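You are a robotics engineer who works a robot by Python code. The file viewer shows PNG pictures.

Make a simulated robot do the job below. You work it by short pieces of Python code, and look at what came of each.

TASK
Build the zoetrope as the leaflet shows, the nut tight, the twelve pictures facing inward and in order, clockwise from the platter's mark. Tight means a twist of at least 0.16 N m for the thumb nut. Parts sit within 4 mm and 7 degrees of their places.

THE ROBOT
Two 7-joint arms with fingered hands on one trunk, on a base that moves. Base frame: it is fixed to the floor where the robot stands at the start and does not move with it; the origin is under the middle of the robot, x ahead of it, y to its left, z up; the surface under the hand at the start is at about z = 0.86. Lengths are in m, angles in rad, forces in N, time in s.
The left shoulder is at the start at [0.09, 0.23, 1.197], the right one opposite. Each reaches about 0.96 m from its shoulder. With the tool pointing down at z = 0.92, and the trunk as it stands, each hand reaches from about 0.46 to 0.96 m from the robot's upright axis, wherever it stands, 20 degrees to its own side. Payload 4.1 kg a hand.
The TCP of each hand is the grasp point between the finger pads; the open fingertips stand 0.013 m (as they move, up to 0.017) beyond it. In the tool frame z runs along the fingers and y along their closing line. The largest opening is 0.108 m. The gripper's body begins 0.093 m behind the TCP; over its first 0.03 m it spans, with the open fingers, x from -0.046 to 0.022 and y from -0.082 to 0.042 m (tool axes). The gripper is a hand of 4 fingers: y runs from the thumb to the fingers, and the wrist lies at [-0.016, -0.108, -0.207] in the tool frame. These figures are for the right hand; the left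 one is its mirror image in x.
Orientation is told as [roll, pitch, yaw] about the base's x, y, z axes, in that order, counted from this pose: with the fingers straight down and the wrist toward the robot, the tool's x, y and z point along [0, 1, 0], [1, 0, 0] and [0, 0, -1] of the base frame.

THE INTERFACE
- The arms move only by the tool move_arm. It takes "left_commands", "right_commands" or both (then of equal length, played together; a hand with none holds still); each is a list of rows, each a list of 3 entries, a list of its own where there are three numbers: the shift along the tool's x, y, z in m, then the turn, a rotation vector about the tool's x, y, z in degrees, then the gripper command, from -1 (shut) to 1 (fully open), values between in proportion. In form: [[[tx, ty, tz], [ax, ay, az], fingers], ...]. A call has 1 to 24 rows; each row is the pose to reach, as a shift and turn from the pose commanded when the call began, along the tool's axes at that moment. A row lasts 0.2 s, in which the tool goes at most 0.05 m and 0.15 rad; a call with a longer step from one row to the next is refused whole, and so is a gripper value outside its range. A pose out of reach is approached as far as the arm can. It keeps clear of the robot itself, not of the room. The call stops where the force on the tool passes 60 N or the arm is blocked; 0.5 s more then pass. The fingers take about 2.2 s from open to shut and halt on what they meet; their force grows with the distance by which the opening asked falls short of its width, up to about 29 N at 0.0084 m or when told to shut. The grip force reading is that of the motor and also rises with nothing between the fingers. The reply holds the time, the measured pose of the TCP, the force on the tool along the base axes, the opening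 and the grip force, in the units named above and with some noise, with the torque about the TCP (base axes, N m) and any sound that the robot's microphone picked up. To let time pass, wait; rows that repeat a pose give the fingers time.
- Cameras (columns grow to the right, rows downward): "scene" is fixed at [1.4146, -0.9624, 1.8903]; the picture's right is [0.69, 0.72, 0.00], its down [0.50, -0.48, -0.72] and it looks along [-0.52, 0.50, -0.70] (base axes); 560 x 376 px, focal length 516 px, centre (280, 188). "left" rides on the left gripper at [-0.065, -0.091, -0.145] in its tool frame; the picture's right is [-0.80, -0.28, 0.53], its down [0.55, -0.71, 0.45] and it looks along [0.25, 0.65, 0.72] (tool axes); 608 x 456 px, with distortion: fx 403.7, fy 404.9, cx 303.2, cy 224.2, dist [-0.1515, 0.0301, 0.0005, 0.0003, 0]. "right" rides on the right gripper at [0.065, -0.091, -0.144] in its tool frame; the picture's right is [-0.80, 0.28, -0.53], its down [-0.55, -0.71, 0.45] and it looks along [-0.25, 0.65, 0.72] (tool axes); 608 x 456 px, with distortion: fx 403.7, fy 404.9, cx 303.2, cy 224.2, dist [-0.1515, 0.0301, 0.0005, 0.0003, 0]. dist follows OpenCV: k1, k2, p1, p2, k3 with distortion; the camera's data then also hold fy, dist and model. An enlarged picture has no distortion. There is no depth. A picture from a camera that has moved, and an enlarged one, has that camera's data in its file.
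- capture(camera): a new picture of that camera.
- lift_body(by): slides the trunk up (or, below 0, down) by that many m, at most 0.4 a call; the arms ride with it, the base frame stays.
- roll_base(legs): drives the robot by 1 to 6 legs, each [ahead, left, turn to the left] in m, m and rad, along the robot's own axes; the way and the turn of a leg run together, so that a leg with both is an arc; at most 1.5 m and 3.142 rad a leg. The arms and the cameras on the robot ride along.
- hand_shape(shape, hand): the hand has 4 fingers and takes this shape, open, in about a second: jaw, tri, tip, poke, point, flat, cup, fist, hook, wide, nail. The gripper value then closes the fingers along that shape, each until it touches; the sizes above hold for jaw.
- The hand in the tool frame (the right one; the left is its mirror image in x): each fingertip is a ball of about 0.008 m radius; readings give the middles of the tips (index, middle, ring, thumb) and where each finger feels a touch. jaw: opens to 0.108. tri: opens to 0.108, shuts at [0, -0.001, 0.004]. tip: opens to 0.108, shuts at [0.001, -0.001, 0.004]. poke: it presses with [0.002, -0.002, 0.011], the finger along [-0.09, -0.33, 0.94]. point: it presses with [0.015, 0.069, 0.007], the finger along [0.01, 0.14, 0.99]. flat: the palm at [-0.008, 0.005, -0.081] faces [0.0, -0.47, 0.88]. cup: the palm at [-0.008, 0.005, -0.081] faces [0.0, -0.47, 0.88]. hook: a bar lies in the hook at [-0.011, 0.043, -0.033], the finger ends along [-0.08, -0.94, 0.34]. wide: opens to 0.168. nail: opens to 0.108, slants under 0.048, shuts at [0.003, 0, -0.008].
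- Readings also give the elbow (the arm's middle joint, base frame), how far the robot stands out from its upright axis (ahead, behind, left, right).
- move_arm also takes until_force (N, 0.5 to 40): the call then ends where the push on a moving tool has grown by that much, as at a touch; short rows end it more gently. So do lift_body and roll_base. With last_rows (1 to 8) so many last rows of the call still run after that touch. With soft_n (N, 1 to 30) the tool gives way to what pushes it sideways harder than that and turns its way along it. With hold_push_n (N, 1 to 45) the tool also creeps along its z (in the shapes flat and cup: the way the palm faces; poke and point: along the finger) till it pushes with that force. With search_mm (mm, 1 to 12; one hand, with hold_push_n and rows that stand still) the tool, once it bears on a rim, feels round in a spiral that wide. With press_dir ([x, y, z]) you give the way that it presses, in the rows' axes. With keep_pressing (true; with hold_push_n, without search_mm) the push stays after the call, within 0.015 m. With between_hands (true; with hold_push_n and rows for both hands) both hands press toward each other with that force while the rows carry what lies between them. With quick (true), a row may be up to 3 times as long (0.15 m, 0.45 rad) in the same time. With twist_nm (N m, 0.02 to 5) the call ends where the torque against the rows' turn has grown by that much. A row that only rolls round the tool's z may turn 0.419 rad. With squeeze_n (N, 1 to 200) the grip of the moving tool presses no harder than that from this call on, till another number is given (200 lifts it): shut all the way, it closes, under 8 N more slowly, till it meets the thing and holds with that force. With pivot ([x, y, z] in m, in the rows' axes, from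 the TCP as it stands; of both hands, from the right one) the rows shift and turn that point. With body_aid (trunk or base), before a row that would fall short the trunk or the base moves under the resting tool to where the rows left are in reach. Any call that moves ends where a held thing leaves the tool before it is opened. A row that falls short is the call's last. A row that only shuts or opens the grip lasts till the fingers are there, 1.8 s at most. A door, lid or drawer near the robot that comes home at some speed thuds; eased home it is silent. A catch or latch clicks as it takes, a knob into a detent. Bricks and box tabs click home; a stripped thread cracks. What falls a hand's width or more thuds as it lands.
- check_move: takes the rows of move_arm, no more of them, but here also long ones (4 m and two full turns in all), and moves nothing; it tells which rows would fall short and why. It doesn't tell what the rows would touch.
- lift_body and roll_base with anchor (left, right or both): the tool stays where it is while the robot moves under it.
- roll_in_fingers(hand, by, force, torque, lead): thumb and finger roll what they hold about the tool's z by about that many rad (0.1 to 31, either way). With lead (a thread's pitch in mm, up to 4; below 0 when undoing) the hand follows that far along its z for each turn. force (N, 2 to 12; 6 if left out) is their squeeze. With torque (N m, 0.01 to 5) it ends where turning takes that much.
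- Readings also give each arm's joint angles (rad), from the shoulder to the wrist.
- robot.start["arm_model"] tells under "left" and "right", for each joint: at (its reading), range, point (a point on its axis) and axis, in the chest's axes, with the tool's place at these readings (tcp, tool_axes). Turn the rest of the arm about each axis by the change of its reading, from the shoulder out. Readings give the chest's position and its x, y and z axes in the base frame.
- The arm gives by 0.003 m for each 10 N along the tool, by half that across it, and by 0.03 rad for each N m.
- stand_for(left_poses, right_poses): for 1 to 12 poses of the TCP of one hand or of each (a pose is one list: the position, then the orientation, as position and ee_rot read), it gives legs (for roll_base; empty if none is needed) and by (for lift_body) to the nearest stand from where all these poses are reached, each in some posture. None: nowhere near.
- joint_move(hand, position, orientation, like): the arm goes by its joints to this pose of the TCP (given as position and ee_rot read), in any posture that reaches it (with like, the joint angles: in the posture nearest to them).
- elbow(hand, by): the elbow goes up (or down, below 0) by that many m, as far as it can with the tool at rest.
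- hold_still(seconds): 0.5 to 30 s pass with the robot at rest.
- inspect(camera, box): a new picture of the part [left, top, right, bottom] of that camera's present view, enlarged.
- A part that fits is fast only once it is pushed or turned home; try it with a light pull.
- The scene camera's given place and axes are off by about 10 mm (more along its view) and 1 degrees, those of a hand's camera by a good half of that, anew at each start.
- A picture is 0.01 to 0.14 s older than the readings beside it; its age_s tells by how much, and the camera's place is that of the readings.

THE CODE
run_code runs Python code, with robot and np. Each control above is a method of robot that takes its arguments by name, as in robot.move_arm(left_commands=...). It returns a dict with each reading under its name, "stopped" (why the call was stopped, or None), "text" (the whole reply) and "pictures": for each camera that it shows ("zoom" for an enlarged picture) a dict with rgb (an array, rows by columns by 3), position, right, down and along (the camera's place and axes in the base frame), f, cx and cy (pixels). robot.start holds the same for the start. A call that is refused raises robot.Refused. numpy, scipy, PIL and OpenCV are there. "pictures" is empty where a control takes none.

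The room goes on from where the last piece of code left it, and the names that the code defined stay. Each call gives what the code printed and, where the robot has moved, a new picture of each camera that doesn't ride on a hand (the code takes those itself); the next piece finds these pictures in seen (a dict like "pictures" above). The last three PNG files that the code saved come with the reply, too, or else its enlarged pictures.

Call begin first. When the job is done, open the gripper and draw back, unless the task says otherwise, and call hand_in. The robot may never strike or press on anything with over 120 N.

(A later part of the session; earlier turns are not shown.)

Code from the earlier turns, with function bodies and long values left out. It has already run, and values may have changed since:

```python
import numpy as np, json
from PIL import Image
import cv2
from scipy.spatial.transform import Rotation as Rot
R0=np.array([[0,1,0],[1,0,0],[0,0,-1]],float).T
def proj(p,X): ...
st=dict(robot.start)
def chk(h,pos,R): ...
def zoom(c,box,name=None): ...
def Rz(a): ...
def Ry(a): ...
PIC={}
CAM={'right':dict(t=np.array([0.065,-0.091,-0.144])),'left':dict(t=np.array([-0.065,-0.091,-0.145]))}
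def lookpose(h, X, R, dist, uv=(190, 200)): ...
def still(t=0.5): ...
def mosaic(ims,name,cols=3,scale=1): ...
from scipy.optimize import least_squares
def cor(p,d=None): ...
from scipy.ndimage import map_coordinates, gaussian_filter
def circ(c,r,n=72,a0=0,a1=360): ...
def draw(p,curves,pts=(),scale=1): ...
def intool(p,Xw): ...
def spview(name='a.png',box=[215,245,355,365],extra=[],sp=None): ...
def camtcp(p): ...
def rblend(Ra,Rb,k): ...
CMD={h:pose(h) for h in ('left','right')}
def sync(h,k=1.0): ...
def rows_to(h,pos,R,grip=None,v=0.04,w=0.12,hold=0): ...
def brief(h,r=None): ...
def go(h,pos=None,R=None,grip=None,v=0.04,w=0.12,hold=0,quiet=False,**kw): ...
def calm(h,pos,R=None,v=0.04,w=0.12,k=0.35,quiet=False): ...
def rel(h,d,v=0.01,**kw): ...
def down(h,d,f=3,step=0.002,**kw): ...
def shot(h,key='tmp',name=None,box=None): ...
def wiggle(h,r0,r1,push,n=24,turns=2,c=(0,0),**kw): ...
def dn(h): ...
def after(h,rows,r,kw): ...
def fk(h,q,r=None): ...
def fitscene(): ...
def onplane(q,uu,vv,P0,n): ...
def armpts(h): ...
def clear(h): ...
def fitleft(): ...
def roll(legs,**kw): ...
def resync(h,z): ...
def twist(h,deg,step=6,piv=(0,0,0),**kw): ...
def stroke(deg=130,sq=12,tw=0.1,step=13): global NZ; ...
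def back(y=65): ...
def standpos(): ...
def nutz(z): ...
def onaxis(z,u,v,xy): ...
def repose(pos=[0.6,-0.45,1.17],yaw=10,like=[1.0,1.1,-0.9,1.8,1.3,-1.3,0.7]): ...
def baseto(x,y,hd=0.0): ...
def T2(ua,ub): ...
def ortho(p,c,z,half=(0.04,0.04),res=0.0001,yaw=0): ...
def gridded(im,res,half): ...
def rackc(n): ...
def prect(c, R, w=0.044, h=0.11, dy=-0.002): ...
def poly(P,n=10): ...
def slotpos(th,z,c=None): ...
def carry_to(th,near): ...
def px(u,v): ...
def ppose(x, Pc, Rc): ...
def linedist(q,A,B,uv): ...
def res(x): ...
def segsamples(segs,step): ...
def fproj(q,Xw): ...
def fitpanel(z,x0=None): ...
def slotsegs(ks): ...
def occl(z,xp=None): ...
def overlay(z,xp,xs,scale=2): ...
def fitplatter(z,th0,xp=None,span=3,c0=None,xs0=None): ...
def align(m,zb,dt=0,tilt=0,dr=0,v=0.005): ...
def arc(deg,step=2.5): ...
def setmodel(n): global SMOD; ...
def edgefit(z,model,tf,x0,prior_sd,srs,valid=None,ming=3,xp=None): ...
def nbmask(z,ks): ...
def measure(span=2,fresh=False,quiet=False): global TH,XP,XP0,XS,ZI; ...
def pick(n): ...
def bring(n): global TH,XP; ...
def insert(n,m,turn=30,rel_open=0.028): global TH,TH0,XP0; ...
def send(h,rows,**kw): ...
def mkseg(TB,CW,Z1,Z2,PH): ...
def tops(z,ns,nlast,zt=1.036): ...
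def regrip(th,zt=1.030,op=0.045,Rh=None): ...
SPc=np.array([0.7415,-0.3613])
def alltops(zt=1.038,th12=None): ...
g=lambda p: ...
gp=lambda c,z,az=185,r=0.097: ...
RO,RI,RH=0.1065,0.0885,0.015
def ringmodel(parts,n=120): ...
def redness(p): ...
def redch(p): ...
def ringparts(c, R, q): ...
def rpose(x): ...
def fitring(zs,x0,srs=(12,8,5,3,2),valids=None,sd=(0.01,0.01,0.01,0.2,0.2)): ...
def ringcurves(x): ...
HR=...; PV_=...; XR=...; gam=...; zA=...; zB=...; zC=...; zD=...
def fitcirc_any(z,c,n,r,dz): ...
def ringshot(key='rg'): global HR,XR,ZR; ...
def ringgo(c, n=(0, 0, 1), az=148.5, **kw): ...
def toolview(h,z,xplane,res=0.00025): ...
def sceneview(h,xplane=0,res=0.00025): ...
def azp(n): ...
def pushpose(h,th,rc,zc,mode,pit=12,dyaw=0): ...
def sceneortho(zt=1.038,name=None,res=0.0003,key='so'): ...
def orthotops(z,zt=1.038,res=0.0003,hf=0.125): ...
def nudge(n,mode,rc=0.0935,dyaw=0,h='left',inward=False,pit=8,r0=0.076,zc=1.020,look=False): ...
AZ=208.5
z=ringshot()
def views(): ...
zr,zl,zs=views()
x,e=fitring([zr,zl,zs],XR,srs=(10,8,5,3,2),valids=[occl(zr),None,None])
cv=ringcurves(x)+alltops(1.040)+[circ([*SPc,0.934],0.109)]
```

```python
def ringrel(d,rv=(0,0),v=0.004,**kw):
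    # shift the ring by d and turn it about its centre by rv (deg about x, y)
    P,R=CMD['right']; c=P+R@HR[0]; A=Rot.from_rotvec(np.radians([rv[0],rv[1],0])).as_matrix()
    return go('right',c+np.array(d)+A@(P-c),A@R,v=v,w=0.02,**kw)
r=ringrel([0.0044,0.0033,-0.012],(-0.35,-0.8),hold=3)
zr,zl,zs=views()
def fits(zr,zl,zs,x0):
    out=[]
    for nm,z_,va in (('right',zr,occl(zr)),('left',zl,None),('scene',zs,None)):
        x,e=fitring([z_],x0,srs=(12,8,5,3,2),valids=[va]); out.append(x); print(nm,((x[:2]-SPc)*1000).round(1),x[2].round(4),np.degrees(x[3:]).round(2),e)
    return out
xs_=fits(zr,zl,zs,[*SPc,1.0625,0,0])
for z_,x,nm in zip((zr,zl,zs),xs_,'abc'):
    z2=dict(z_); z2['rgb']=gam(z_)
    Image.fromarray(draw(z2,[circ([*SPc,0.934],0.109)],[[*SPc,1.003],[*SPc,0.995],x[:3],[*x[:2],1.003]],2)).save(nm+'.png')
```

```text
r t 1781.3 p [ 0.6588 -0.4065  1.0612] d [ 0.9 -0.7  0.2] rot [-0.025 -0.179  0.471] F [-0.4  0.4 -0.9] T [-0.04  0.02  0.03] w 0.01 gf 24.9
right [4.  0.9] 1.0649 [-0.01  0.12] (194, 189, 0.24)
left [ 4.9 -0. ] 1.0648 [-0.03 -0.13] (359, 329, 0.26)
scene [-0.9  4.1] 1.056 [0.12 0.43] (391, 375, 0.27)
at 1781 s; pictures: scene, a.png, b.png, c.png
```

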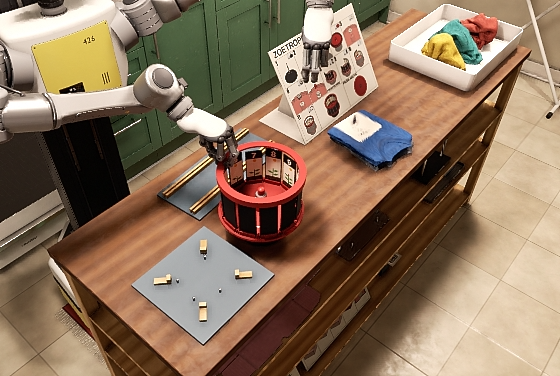

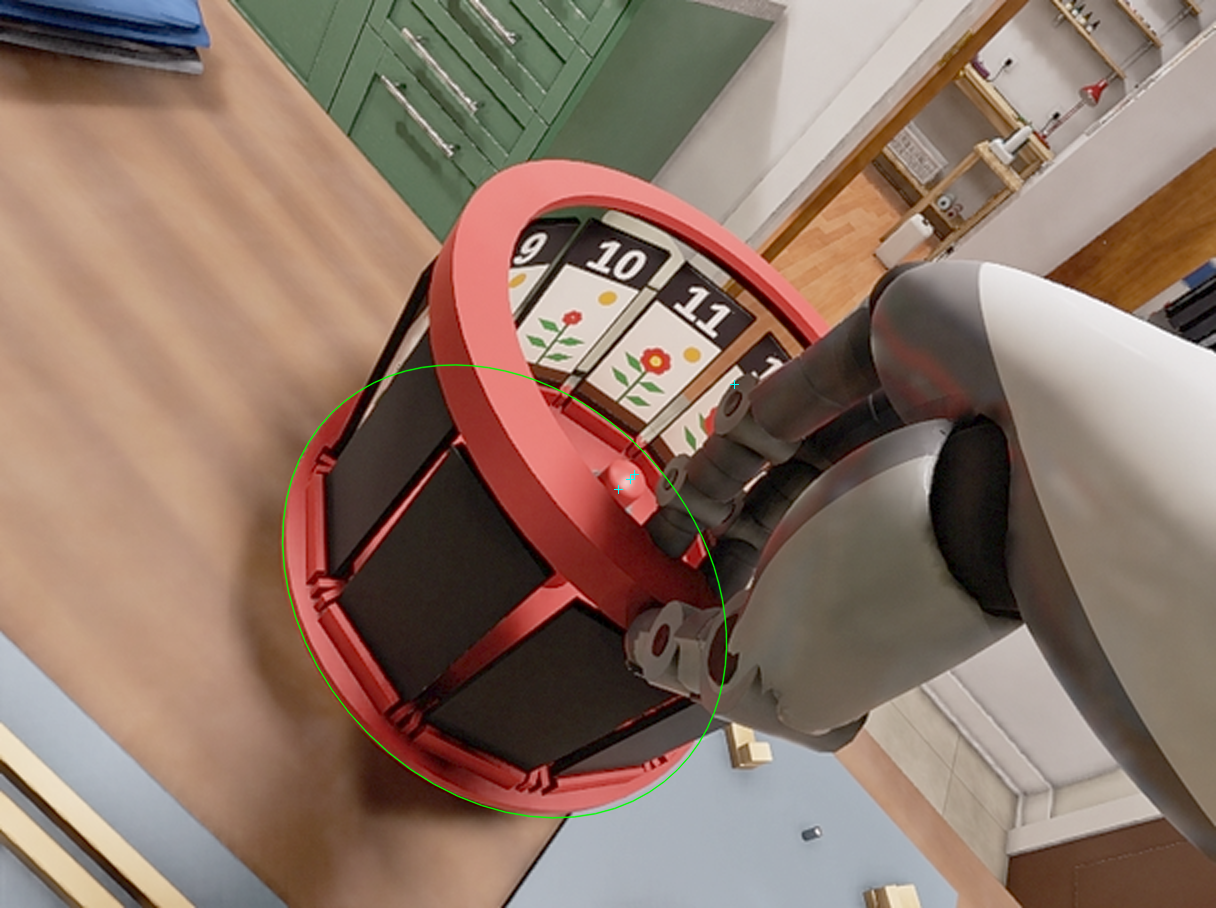

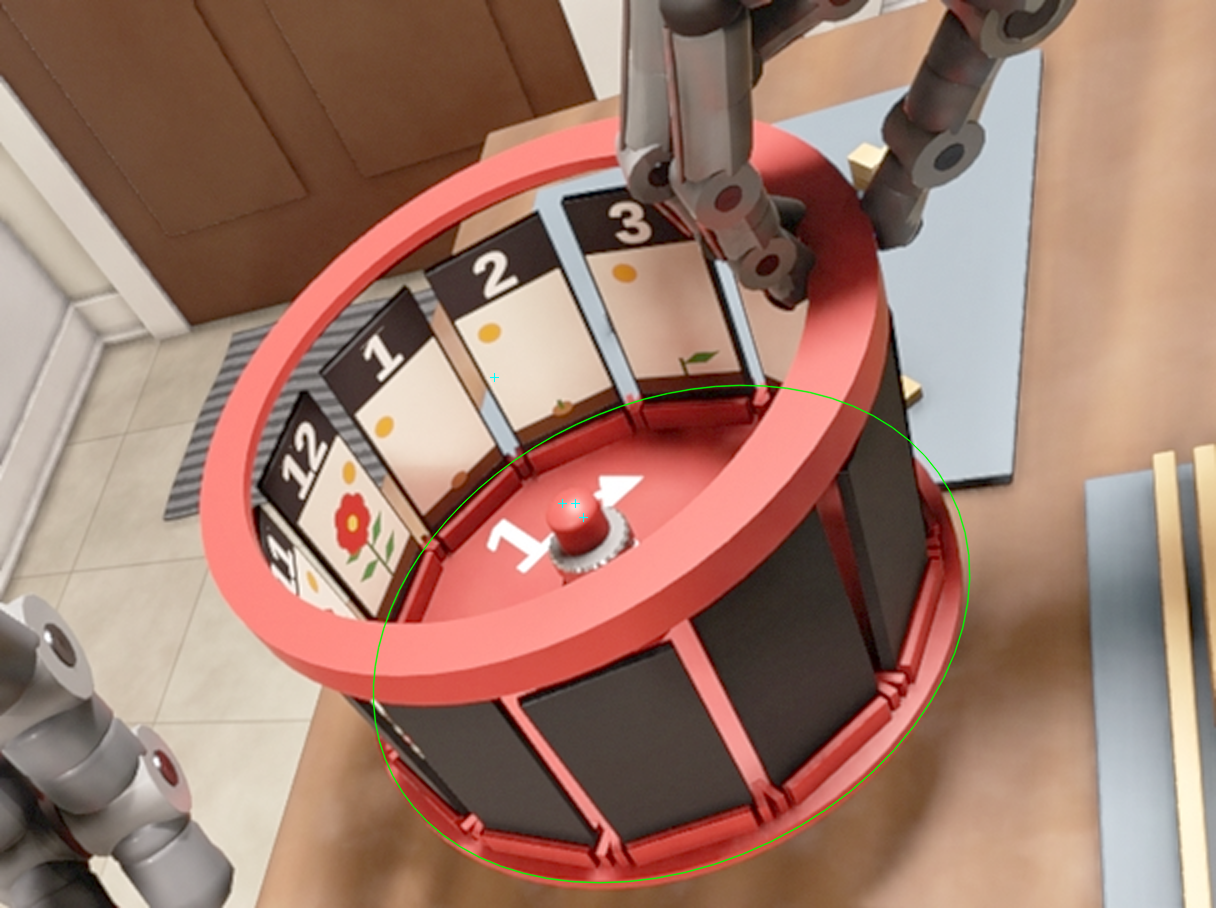

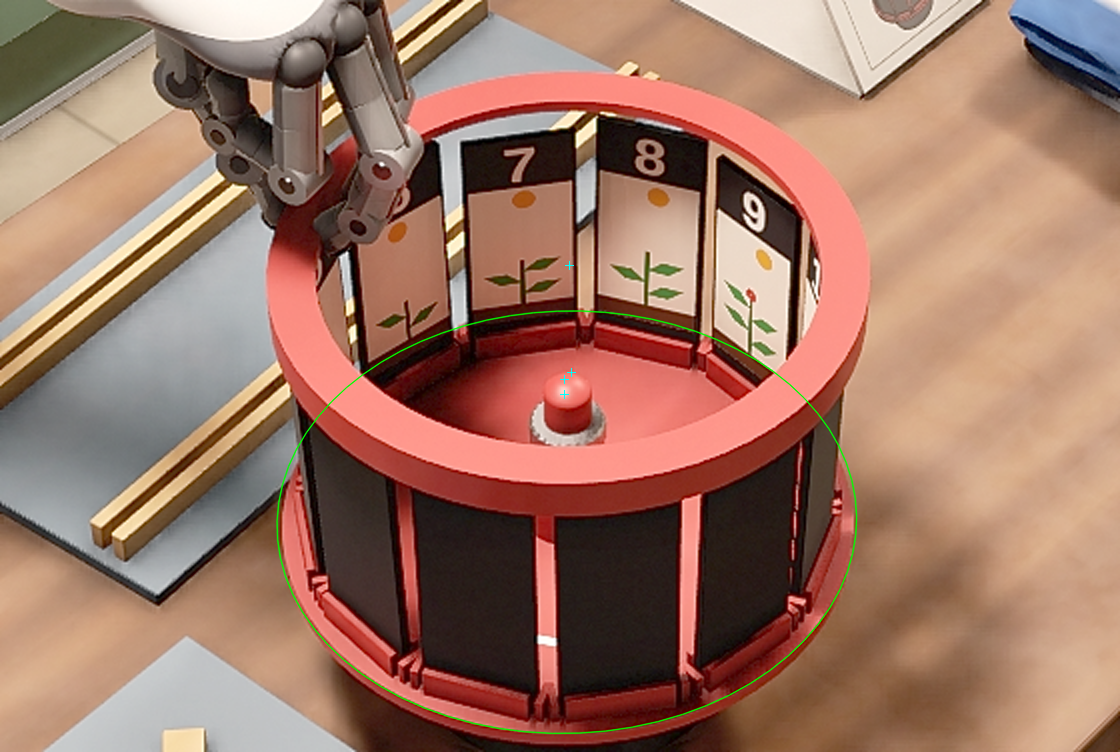

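```python
r=ringrel([-0.0026,0.0018,-0.005],hold=3,v=0.002)
r=ringrel([0,0,-0.009],hold=2,v=0.001,until_force=2); still()
zr,zl,zs=views()
xs_=fits(zr,zl,zs,[*SPc,1.051,0,0]); brief('right')
for z_,x,nm in zip((zr,zl,zs),xs_,'abc'):
    z2=dict(z_); z2['rgb']=gam(z_)
    Image.fromarray(draw(z2,[],[x[:3],[*x[:2],1.003],[*x[:2],0.995]],2)).save(nm+'.png')
```

```text
r t 1783.0 p [ 0.6549 -0.4031  1.0559] d [-0.4  0.9 -0.1] rot [-0.025 -0.179  0.471] F [ 0.7 -0.2  0.1] T [-0.02  0.06 -0.03] w 0.0101 gf 25.0
r t 1784.5 p [ 0.6551 -0.4028  1.0558] d [-0.2  1.2  0. ] rot [-0.026 -0.179  0.468] F [-0.7 -0.3  1.5] T [ 0.   -0.02 -0.01] w 0.01 gf 25.1
right [1.  2.2] 1.059 [ 0.39 -1.31] (196, 195, 0.25)
left [1.8 1. ] 1.055 [1.69 1.44] (285, 210, 0.5)
scene [-4.2  7.6] 1.0514 [ 0.54 -1.  ] (391, 380, 0.27)
r t 1785.0 p [ 0.6551 -0.4028  1.0558] d [-0.2  1.2  0. ] rot [-0.026 -0.179  0.468] F [-0.7  0.9  1. ] T [-0.03  0.03  0.  ] w 0.01 gf 25.4
at 1785 s; pictures: scene, a.png, b.png, c.png
```

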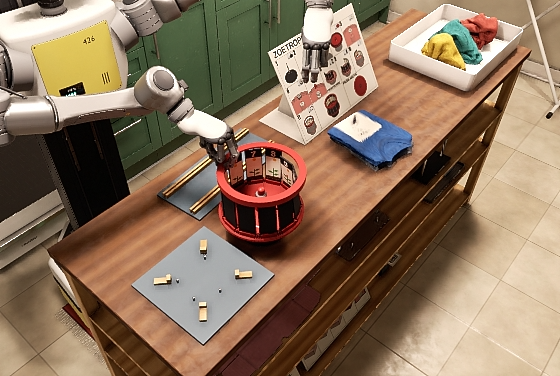

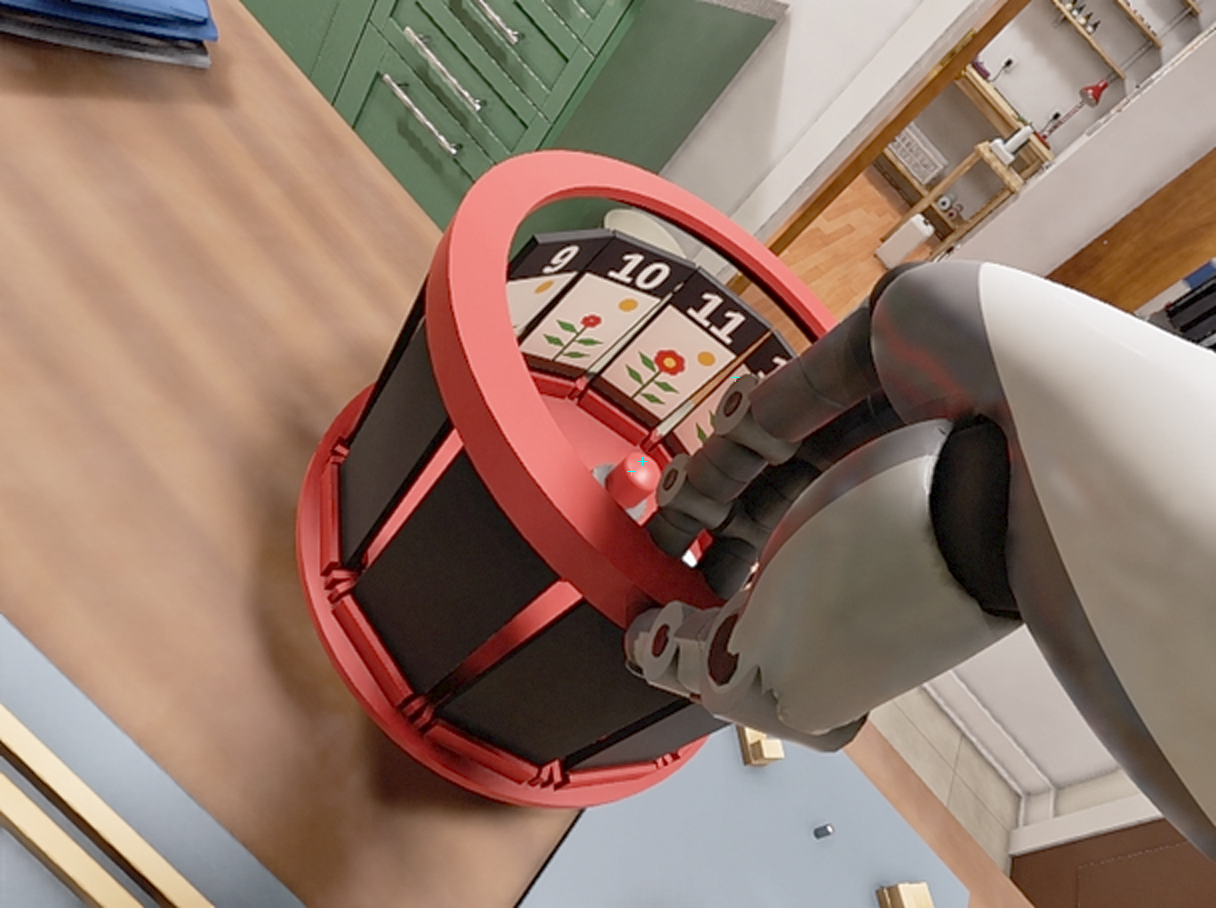

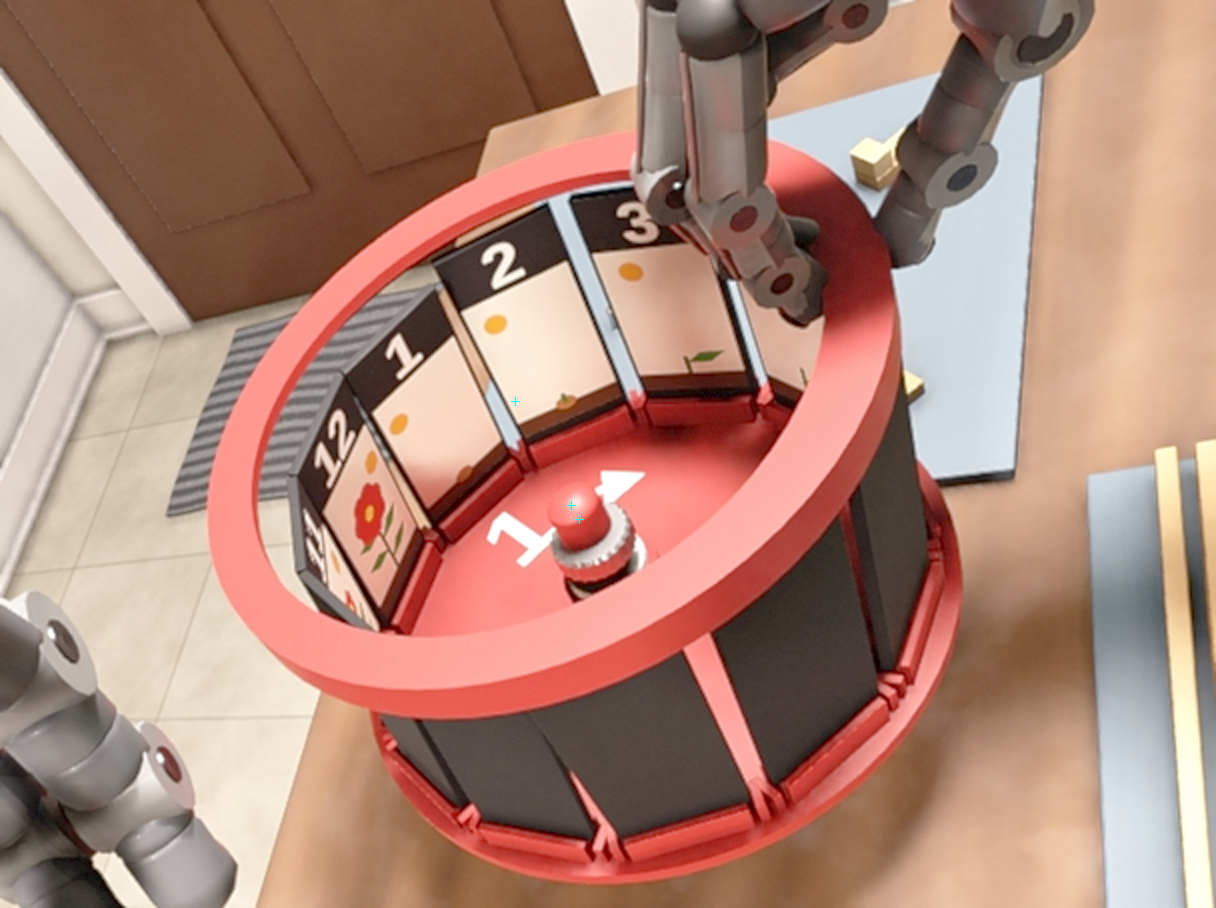

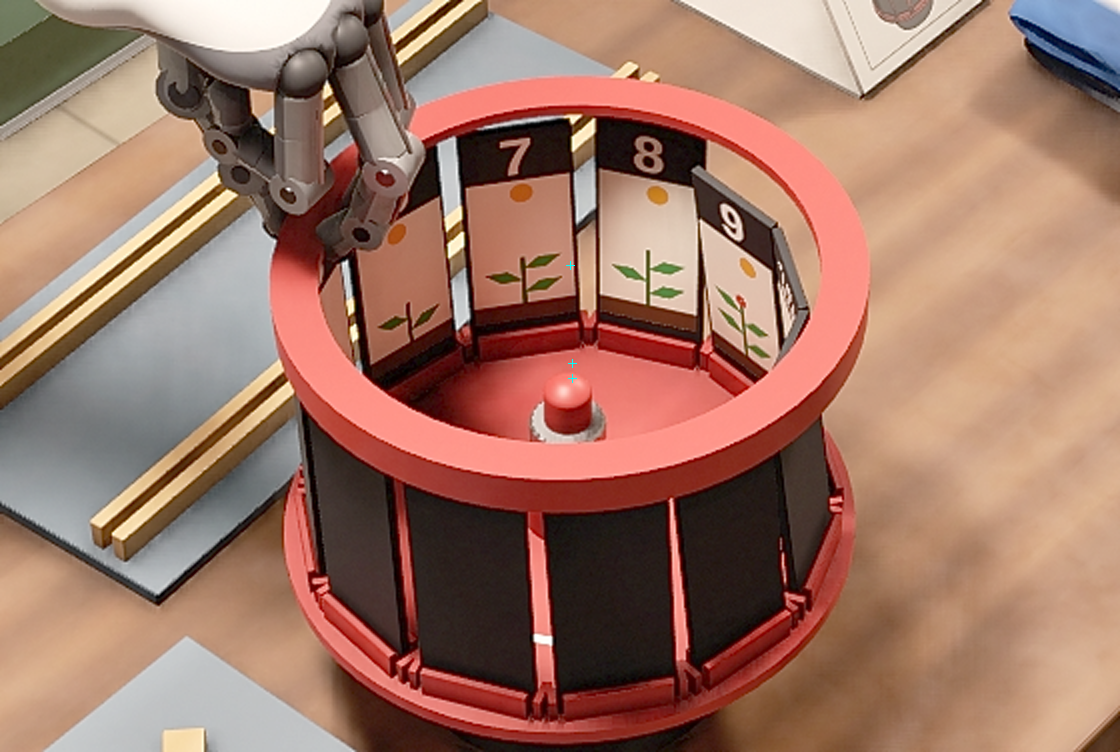

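```python
r=ringrel([0,0,0.02],v=0.004,hold=1)
r=ringrel([0,0,0.10],v=0.02,hold=1,quiet=True)
r=ringrel([-0.02,-0.16,0.0],v=0.03,hold=1); still(); 
Image.fromarray(sceneortho(1.040)).save('a.png')
z=ringshot(); print(st['right_touch'])
```

```text
r t 1786.9 p [ 0.6563 -0.4036  1.0745] d [ 1.   0.4 -1.3] rot [-0.027 -0.178  0.471] F [ 0.2 -0.1  0.7] T [-0.01  0.06  0.  ] w 0.01 gf 25.0
r t 1790.7 p [ 0.6349 -0.5633  1.1734] d [-0.4  0.7 -2.4] rot [-0.027 -0.178  0.471] F [-0.3  0.7 -0.5] T [-0.03  0.03  0.04] w 0.0106 gf 25.0
ring c-SP [ -18.2 -155.3] z 1.175 tilt [-0.11 -0.27] (199, 197, 0.25) hand [ 2.9 98.3 15.8] [-0.021  0.173 -0.985]
[[0.0096, 0.0085, 0.004], [-0.0101, 0.0082, 0.0032], None, [0.0, -0.0079, 0.003]]
at 1791 s; pictures: scene, a.png
```

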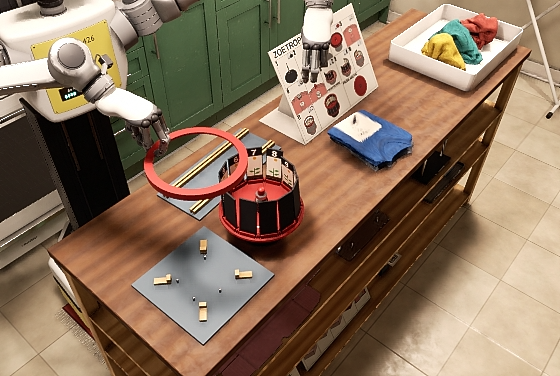

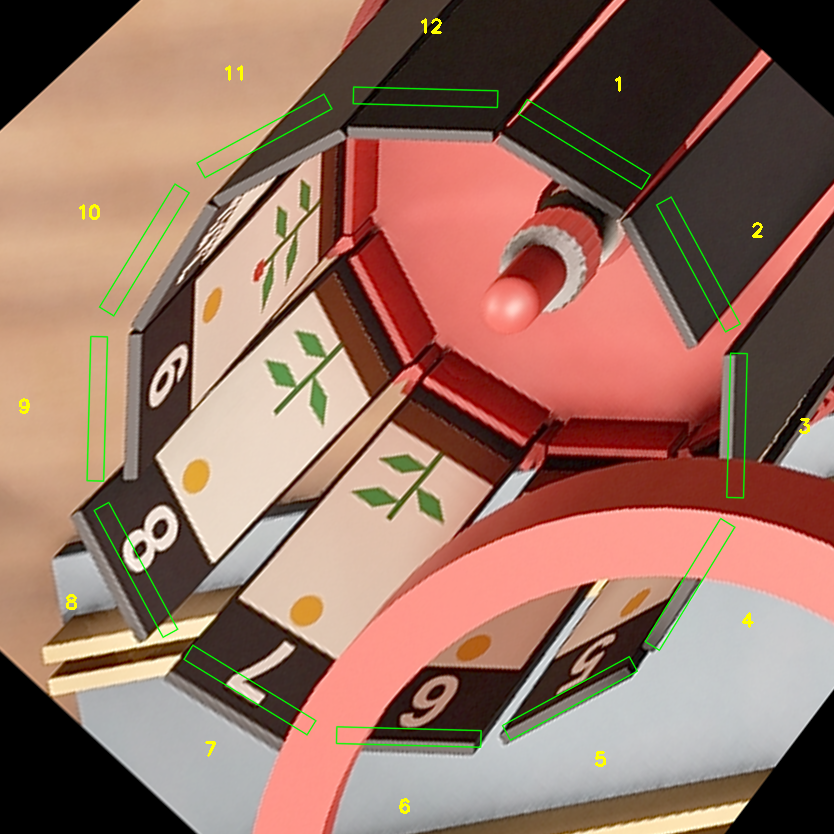

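```python
P,R=PV_; c0=P+R@np.array([0.0039,0.0983,0.0149]); n0=R@np.array([-0.0063,0.14,-0.99]); n0/=np.linalg.norm(n0)
a0=np.cross(n0,[0,0,1]); a0/=np.linalg.norm(a0); B0=np.stack([a0,np.cross(n0,a0),n0],1)
def upose(x): return c0+x[:3],Rot.from_rotvec(x[3]*B0[:,0]+x[4]*B0[:,1]).as_matrix()@B0
q=cor(zA); gC=redch(zA); x=np.zeros(5)
for s in (14,8,5,3,2):
    c,R_=upose(x); o=R_.T@(q['position']-c); L=[]
    for a in np.radians(np.arange(0,360,2.)):
        er=np.array([np.cos(a),np.sin(a),0]); et=np.array([-er[1],er[0],0]); ez=np.array([0,0,1.]); f=o@er/np.linalg.norm(o)
        if f>0.15: L.append((RO*er,et,ez))
        if f<-0.05: L.append((RO*er-RH*ez,et,er)); L.append((RI*er,et,ez))
    Pm,Tn,N=map(np.array,zip(*L)); Pw=c+Pm@R_.T; uv=fproj(q,Pw); tg=fproj(q,Pw+1e-4*Tn@R_.T)-uv; nn=fproj(q,Pw+1e-4*N@R_.T)-uv
    nr=np.stack([tg[:,1],-tg[:,0]],1); nr/=np.linalg.norm(nr,axis=1)[:,None]; nr*=np.sign((nn*nr).sum(1))[:,None]
    t=np.arange(-s,s+.01,0.25); g_=uv[:,None]+nr[:,None]*t[None,:,None]; gr=-np.gradient(map_coordinates(gC,[g_[...,1],g_[...,0]],order=1),0.25,axis=1); k=gr.argmax(1); ok=gr.max(1)>6
    e=g_[np.arange(len(Pm)),k]
    so=least_squares(lambda y:((fproj(q,upose(y)[0]+Pm@upose(y)[1].T)-e)*nr).sum(1)[ok],x,loss='cauchy',f_scale=max(0.5,s/4),x_scale=[.001]*3+[.01]*2); x=so.x
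print(x,np.median(abs(so.fun)))
c,R_=upose(x); rows=[]
# unwrap: for each azimuth sample the plane z=-RH (skirt bottom) and the plane z=-0.005
def unwrap(zz,z_):
    q=cor(z_); A,Rr_=np.meshgrid(np.radians(np.arange(0,360,0.3)),np.arange(0.112,0.080,-0.0001))
    Pw=c+np.stack([Rr_*np.cos(A),Rr_*np.sin(A),0*A+zz],-1).reshape(-1,3)@R_.T; uv=fproj(q,Pw).reshape(*A.shape,2).astype('f4')
    return cv2.remap(gam(z_),uv[...,0],uv[...,1],cv2.INTER_CUBIC)
ims=[]
for zz in (-RH,-0.005):
    im=unwrap(zz,zA)
    for z_ in (zB,zC,zD):
        i2=unwrap(zz,z_); mk=cv2.erode((i2.sum(2)>0).astype(np.uint8),np.ones((5,5)))>0; im[mk]=i2[mk]
    for r_ in np.arange(0.082,0.112,0.002):
        y=int(round((0.112-r_)/0.0001))
        for x_ in range(0,1200,150): cv2.line(im,(x_,y),(x_+10,y),(0,255,0),1)
        cv2.putText(im,str(int(round(r_*1000))),(12,y+4),0,0.4,(255,255,0),1)
    ims.append(im)
mosaic(ims,'a.png',1); print(R_.T@(q['position']-c))
```

```text
[-0.0119  0.0029 -0.008  -0.013   0.0103] 0.33581884505991244
[-0.039  -0.6876 -0.6332]
at 1791 s; pictures: a.png
```

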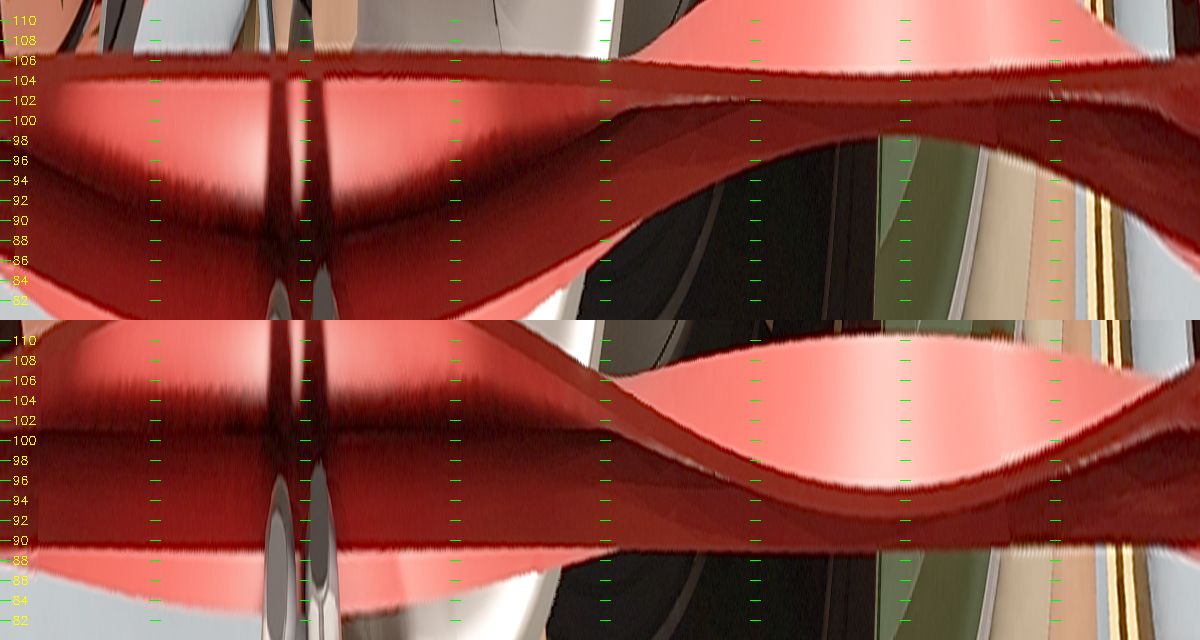

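```python
RH=0.0155
r=ringrel([0.0,-0.27,0.0],v=0.035,quiet=True)
SPN=SPc.copy(); TH12=-2.4
def nudge2(n,mode,**kw):
    global SPc
    keep=SPc; SPc=keep+[0.0008,0.0008]
    try: nudge(n,mode,**kw)
    finally: SPc=keep
nudge2(8,'T',rc=0.0980,inward=True,r0=0.119)
nudge2(7,'T',rc=0.0990,inward=True,r0=0.119)
nudge2(6,'T',rc=0.0992,inward=True,r0=0.116)
nudge2(9,'F',rc=0.0930)
nudge2(10,'T',rc=0.0940,dyaw=-30); nudge2(11,'T',rc=0.0938,dyaw=-20); nudge2(12,'T',rc=0.0930,dyaw=-10); nudge2(1,'T',rc=0.0938); nudge2(2,'T',rc=0.0950,dyaw=5)
r=go('left',[0.70,-0.25,1.19],None,v=0.035,quiet=True)
r=go('left',[0.66,-0.12,1.19],Rz(-45)@R0,v=0.035,quiet=True)
Image.fromarray(sceneortho(1.040)).save('a.png')
```

```text
8 radial err mm -0.5 clear 0.11 dt 11.0 q [1.499, 1.213, -1.257, 1.717, 2.025, -0.869, -0.344]
7 radial err mm 1.6 clear 0.107 dt 9.6 q [1.595, 1.285, -1.471, 2.11, 1.23, -0.78, 0.836]
6 radial err mm 0.8 clear 0.113 dt 10.2 q [1.651, 1.094, -1.492, 2.196, 0.951, -1.262, 1.576]
9 radial err mm 0.9 clear 0.106 dt 12.5 q [1.604, 0.869, -1.239, 1.075, 2.14, -1.491, -1.031]
10 radial err mm -0.9 clear 0.142 dt 13.7 q [1.745, 0.855, -1.681, 1.571, 1.087, -1.312, 1.677]
11 radial err mm 0.5 clear 0.135 dt 9.4 q [1.731, 0.838, -1.66, 1.489, 1.115, -1.045, 1.361]
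12 radial err mm 0.5 clear 0.131 dt 9.3 q [1.695, 0.81, -1.599, 1.436, 1.22, -0.841, 1.0]
1 radial err mm 1.3 clear 0.137 dt 10.0 q [1.705, 0.789, -1.552, 1.405, 1.496, -0.719, 0.545]
2 radial err mm 0.7 clear 0.125 dt 9.8 q [1.637, 0.761, -1.354, 1.34, 1.866, -0.81, -0.122]
at 1892 s; pictures: scene, a.png
```

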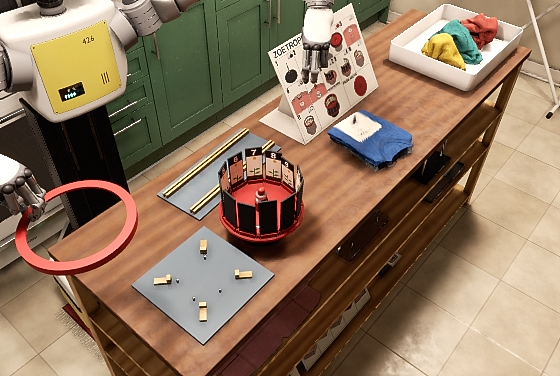

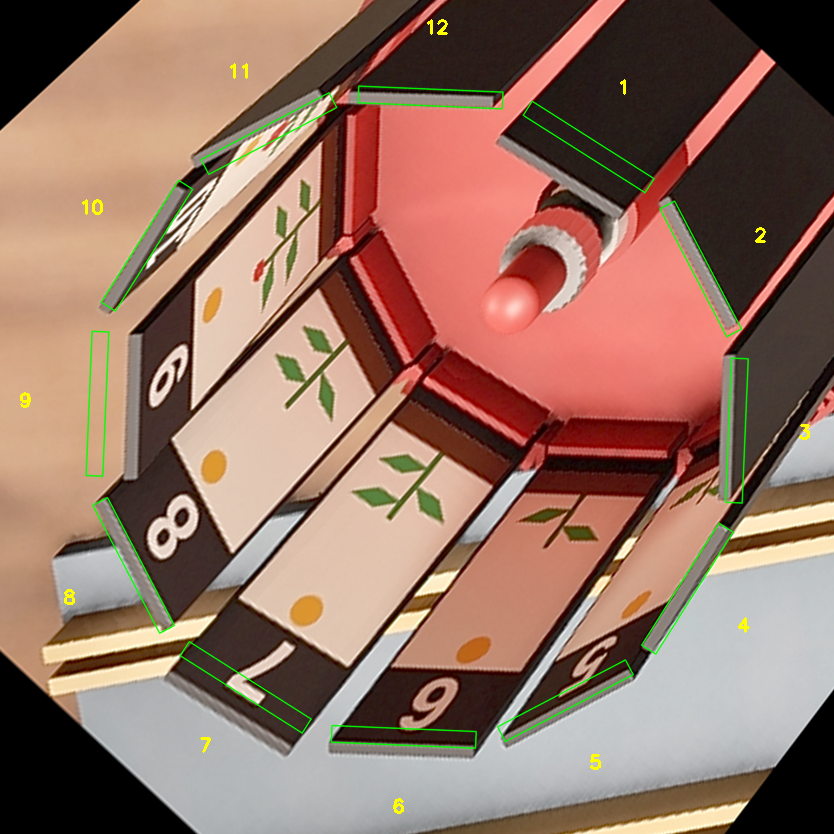

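```python
nudge2(7,'T',rc=0.0962,inward=True,r0=0.119)
nudge2(6,'T',rc=0.0975,inward=True,r0=0.116)
nudge2(9,'F',rc=0.0945)
nudge2(11,'F',rc=0.0985,inward=True,r0=0.116)
nudge2(1,'T',rc=0.0958)
r=go('left',[0.70,-0.25,1.19],None,v=0.035,quiet=True)
r=go('left',[0.66,-0.12,1.19],Rz(-45)@R0,v=0.035,quiet=True)
Image.fromarray(sceneortho(1.040)).save('a.png')
```

```text
7 radial err mm -1.7 clear 0.102 dt 11.7 q [1.559, 1.279, -1.428, 2.108, 1.222, -0.798, 0.827]
6 radial err mm 1.0 clear 0.106 dt 10.0 q [1.63, 1.089, -1.454, 2.19, 0.96, -1.286, 1.562]
9 radial err mm -0.8 clear 0.1 dt 12.7 q [1.588, 0.857, -1.194, 1.058, 2.112, -1.522, -1.035]
11 radial err mm -0.2 clear 0.181 dt 12.1 q [1.834, 0.702, -1.728, 1.227, 1.531, -1.278, 1.396]
1 radial err mm 0.7 clear 0.142 dt 10.9 q [1.709, 0.778, -1.573, 1.401, 1.489, -0.705, 0.555]
at 1954 s; pictures: scene, a.png
```

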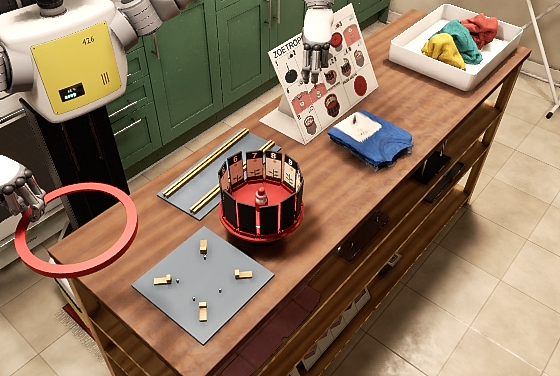

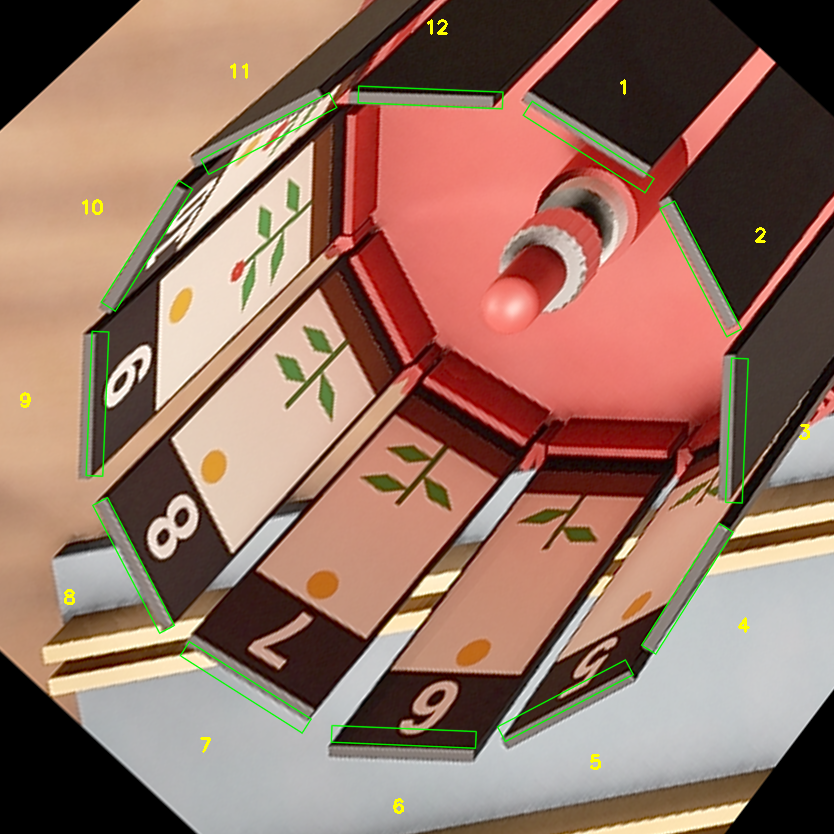

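```python
def platfit(z,valid=None,H=0.006,freeH=False,srs=(10,6,3,2),x0=(0,0)):
    q=cor(z); gC=gaussian_filter((z['rgb'][...,0].astype(float)-1.0*z['rgb'][...,1:].astype(float).mean(2)*1.5)/(z['rgb'].astype(float).mean(2)+20)*100,0.8)
    x=np.array([*x0,H,0.109],float); c0=np.array([*SPc,0.934]); o=q['position']-c0; L=[]
    for a in np.radians(np.arange(0,360,1.5)):
        er=np.array([np.cos(a),np.sin(a),0]); et=np.array([-er[1],er[0],0]); fo=(o-0.109*er)@er
        if fo>0.02: L.append((er,et,1.))
        elif -0.12<fo<-0.02: L.append((er,et,0.))
    ER,ET,LO=map(np.array,zip(*L)); ez=np.array([0,0,1.])
    pw=lambda y:c0+[y[0],y[1],0]+y[3]*ER-(y[2]*LO)[:,None]*ez
    free=[0,1,2,3] if freeH else [0,1]
    for s in srs:
        Pw=pw(x); uv=fproj(q,Pw); tg=fproj(q,Pw+1e-4*ET)-uv; nn=fproj(q,Pw+1e-4*ER)-uv
        nr=np.stack([tg[:,1],-tg[:,0]],1); nr/=np.linalg.norm(nr,axis=1)[:,None]; nr*=np.sign((nn*nr).sum(1))[:,None]
        t=np.arange(-s,s+.01,0.25); g_=uv[:,None]+nr[:,None]*t[None,:,None]; gr=np.nan_to_num(-np.gradient(map_coordinates(gC,[g_[...,1],g_[...,0]],order=1,cval=np.nan),0.25,axis=1)); k=gr.argmax(1); ok=(gr.max(1)>6)&(k>0)&(k<len(t)-1)
        if valid: ok&=valid(uv,Pw)
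        e=g_[np.arange(len(ER)),k]
        def res(y): xx=x.copy(); xx[free]=y; return ((fproj(q,pw(xx))-e)*nr).sum(1)[ok]
        so=least_squares(res,x[free],loss='cauchy',f_scale=max(0.5,s/4),x_scale=0.001); x[free]=so.x
    return x,(int(ok.sum()),int((abs(so.fun)<1).sum())),pw(x)[ok]
Rl=Rz(-70)@Ry(-5)@R0; Pl=lookpose('left',[*SPc,1.0],Rl,0.50,(450,170)); print(Pl,Pl+Rl@CAM['left']['t'],chk('left',Pl,Rl)['text'][:60])
r=go('left',Pl,Rl,v=0.03,hold=1); print(clear('left'))
z=ringshot(); SPT=SPc+[0.0015,0.0016]
r=ringgo([0.75,-0.55,1.15],az=AZ,v=0.04,quiet=True)
r=ringgo([*SPT,1.12],az=AZ,v=0.03,hold=1,quiet=True); sync('right',0.5)
r=ringgo([*SPT,1.078],az=AZ,v=0.012,hold=2); sync('right',0.5)
z=ringshot()
zr,zl,zs=views(); ims=[]
for nm,z_,va in (('right',zr,occl(zr)),('left',zl,None),('scene',zs,None),('so',PIC['so'],None)):
    x,e,pts=platfit(z_,va,freeH=True); print(nm,(x*1000).round(1),e)
    x,e,pts=platfit(z_,va); print(nm,(x*1000).round(1),e); ims.append(draw(z_,[],pts[::4],1))
mosaic(ims,'a.png',2)
```

```text
[ 0.7747 -0.1058  1.2341] [ 0.6781 -0.0307  1.3697] left hand would fall short: row 1 (row 1: the arm is stretch
  >> left hand out of reach, approached as far as the arm can: row 5 (row 5: the arm is stretched; short by 0.005 m and 0.017 rad)
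l t 1956.1 p [ 0.7639 -0.1115  1.2289] d [0. 0. 0.] rot [ 0.015 -0.086 -1.196] F [0.3 0.1 0. ] T [ 0.04  0.05 -0.01] w 0.0458 gf 0.1
(np.float64(0.207), array([ 0.3921, -0.1293,  1.3097]))
ring c-SP [ -19.9 -422.6] z 1.1734 tilt [0.68 1.22] (212, 212, 0.23) hand [ 6.1 99.1 17.6] [-0.046  0.19  -0.981]
r t 1962.7 p [ 0.6547 -0.4084  1.0757] d [ 0.3 -0.6 -1. ] rot [-0.048 -0.191  0.443] F [-0.4 -0.9  0.2] T [-0.01  0.05  0.03] w 0.0111 gf 24.6
ring c-SP [3.2 2.6] z 1.0761 tilt [0.   0.28] (192, 190, 0.25) hand [ 6.5 99.9 18.3] [-0.05   0.193 -0.98 ]
right [  2.    1.1  11.3 107.9] (105, 77)
right [  1.4  -0.3   6.  109. ] (90, 64)
left [  2.2   3.5   3.6 108. ] (104, 99)
left [  3.1   1.3   6.  109. ] (105, 93)
scene [ 40.5 -34.8 -47.2 100.9] (110, 102)
scene [  0.6  -0.9   6.  109. ] (97, 84)
so [  3.1  -1.2   4.4 107.2] (34, 32)
so [ -1.5   2.7   6.  109. ] (30, 25)
at 1963 s; pictures: scene, a.png
```

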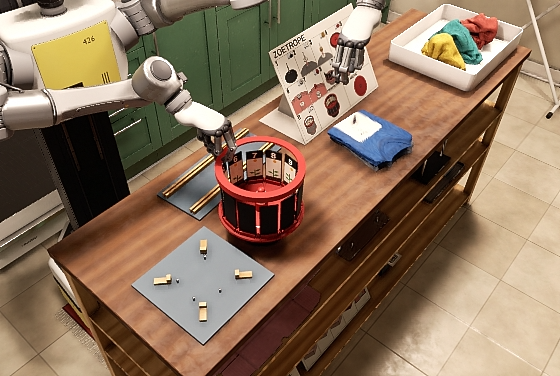

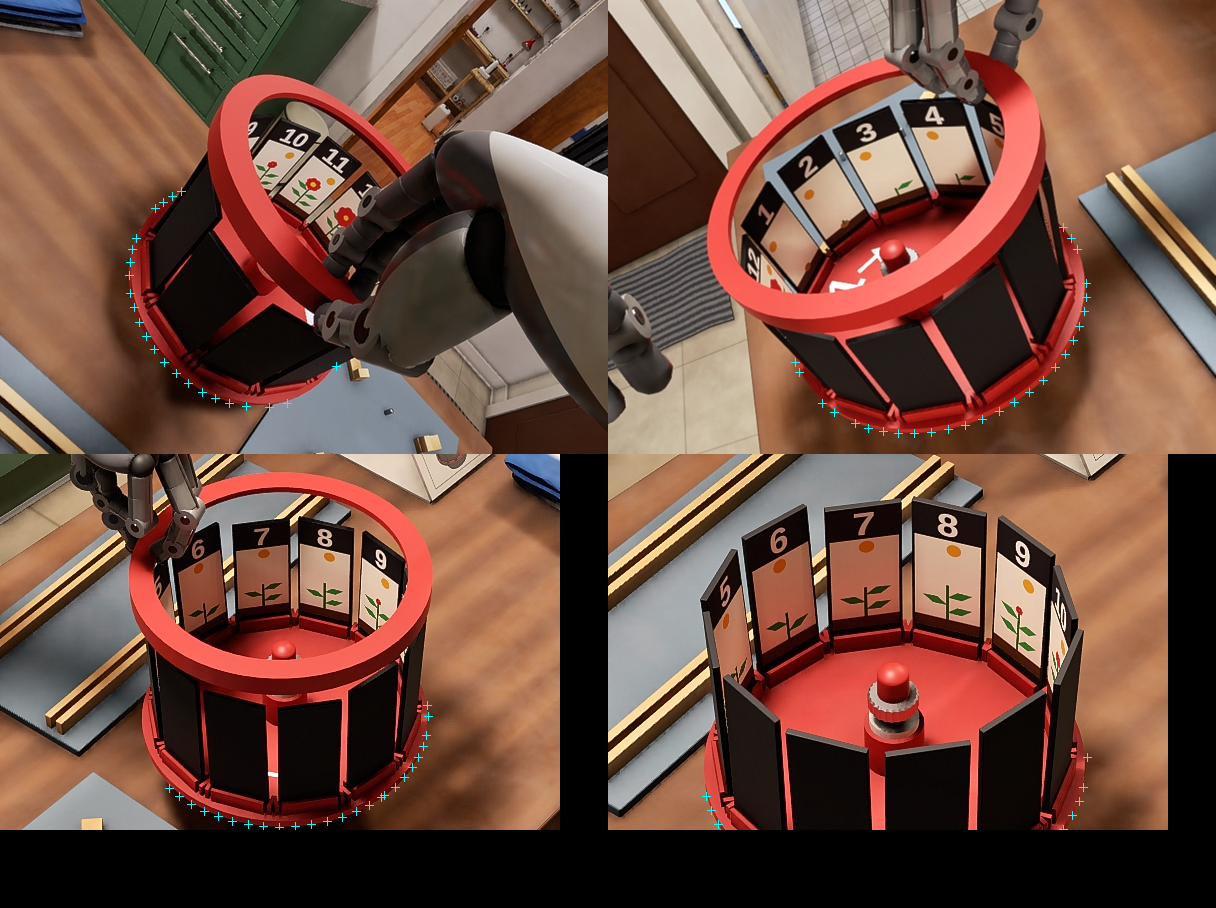

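```python
r=ringrel([-0.0012,-0.0008,-0.0125],(0,-0.28),hold=3)
def capcheck(z0):
    zr,zl,zs=views(); xs_=fits(zr,zl,zs,[*SPT,z0,0,0]); zc=(xs_[0][2]+xs_[1][2])/2; ims=[]
    for z_,x,va in zip((zr,zl,zs),xs_,(occl(zr),None,None)):
        q=cor(z_); 
        if va is None and z_ is zs: x,_=fitring([z_],[*x[:2],zc,*x[3:]],srs=(14,8,5,3,2),sd=(0.01,0.01,1e-5,0.2,0.2))
        d=np.array([*x[:2],0.995])-q['position']; lat=np.cross([0,0,1],d); lat/=np.linalg.norm(lat); up=np.cross(d,lat); up/=np.linalg.norm(up)
        U,V=np.meshgrid(np.arange(-0.02,0.02,0.0001),np.arange(0.02,-0.02,-0.0001))
        Pw=np.array([*x[:2],0.995])-U[...,None]*lat+V[...,None]*up; uv=fproj(q,Pw.reshape(-1,3)).reshape(*U.shape,2).astype('f4')
        im=cv2.remap(gam(z_),uv[...,0],uv[...,1],cv2.INTER_CUBIC)
        for u in (120,200,280): cv2.line(im,(u,0),(u,400),(0,255,0),1)
        cv2.line(im,(190,200),(210,200),(0,255,0),1); ims.append(im); print('image right = azimuth',round(np.degrees(np.arctan2(-lat[1],-lat[0]))),'ring',((x[:2]-SPc)*1000).round(1))
    mosaic(ims,'a.png',3); return zr,zl,zs,xs_
zr,zl,zs,xs_=capcheck(1.064)
mosaic([gam(zl),gam(zs)],'b.png',2)
```

```text
r t 1964.6 p [ 0.6528 -0.4084  1.0623] d [-0.5  0.5 -0.9] rot [-0.045 -0.198  0.441] F [ 0.1  0.4 -1.5] T [0.   0.08 0.04] w 0.0111 gf 24.9
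right [ 0.1 -0.5] 1.0647 [0.29 0.3 ] (204, 201, 0.24)
left [ 0.4 -1.7] 1.0658 [0.19 0.09] (368, 345, 0.26)
scene [-6.3  4.4] 1.057 [0.46 0.54] (393, 374, 0.24)
image right = azimuth -83 ring [ 0.1 -0.5]
image right = azimuth -165 ring [ 0.4 -1.7]
image right = azimuth 49 ring [ 0.  -1.4]
at 1965 s; pictures: scene, a.png, b.png
```

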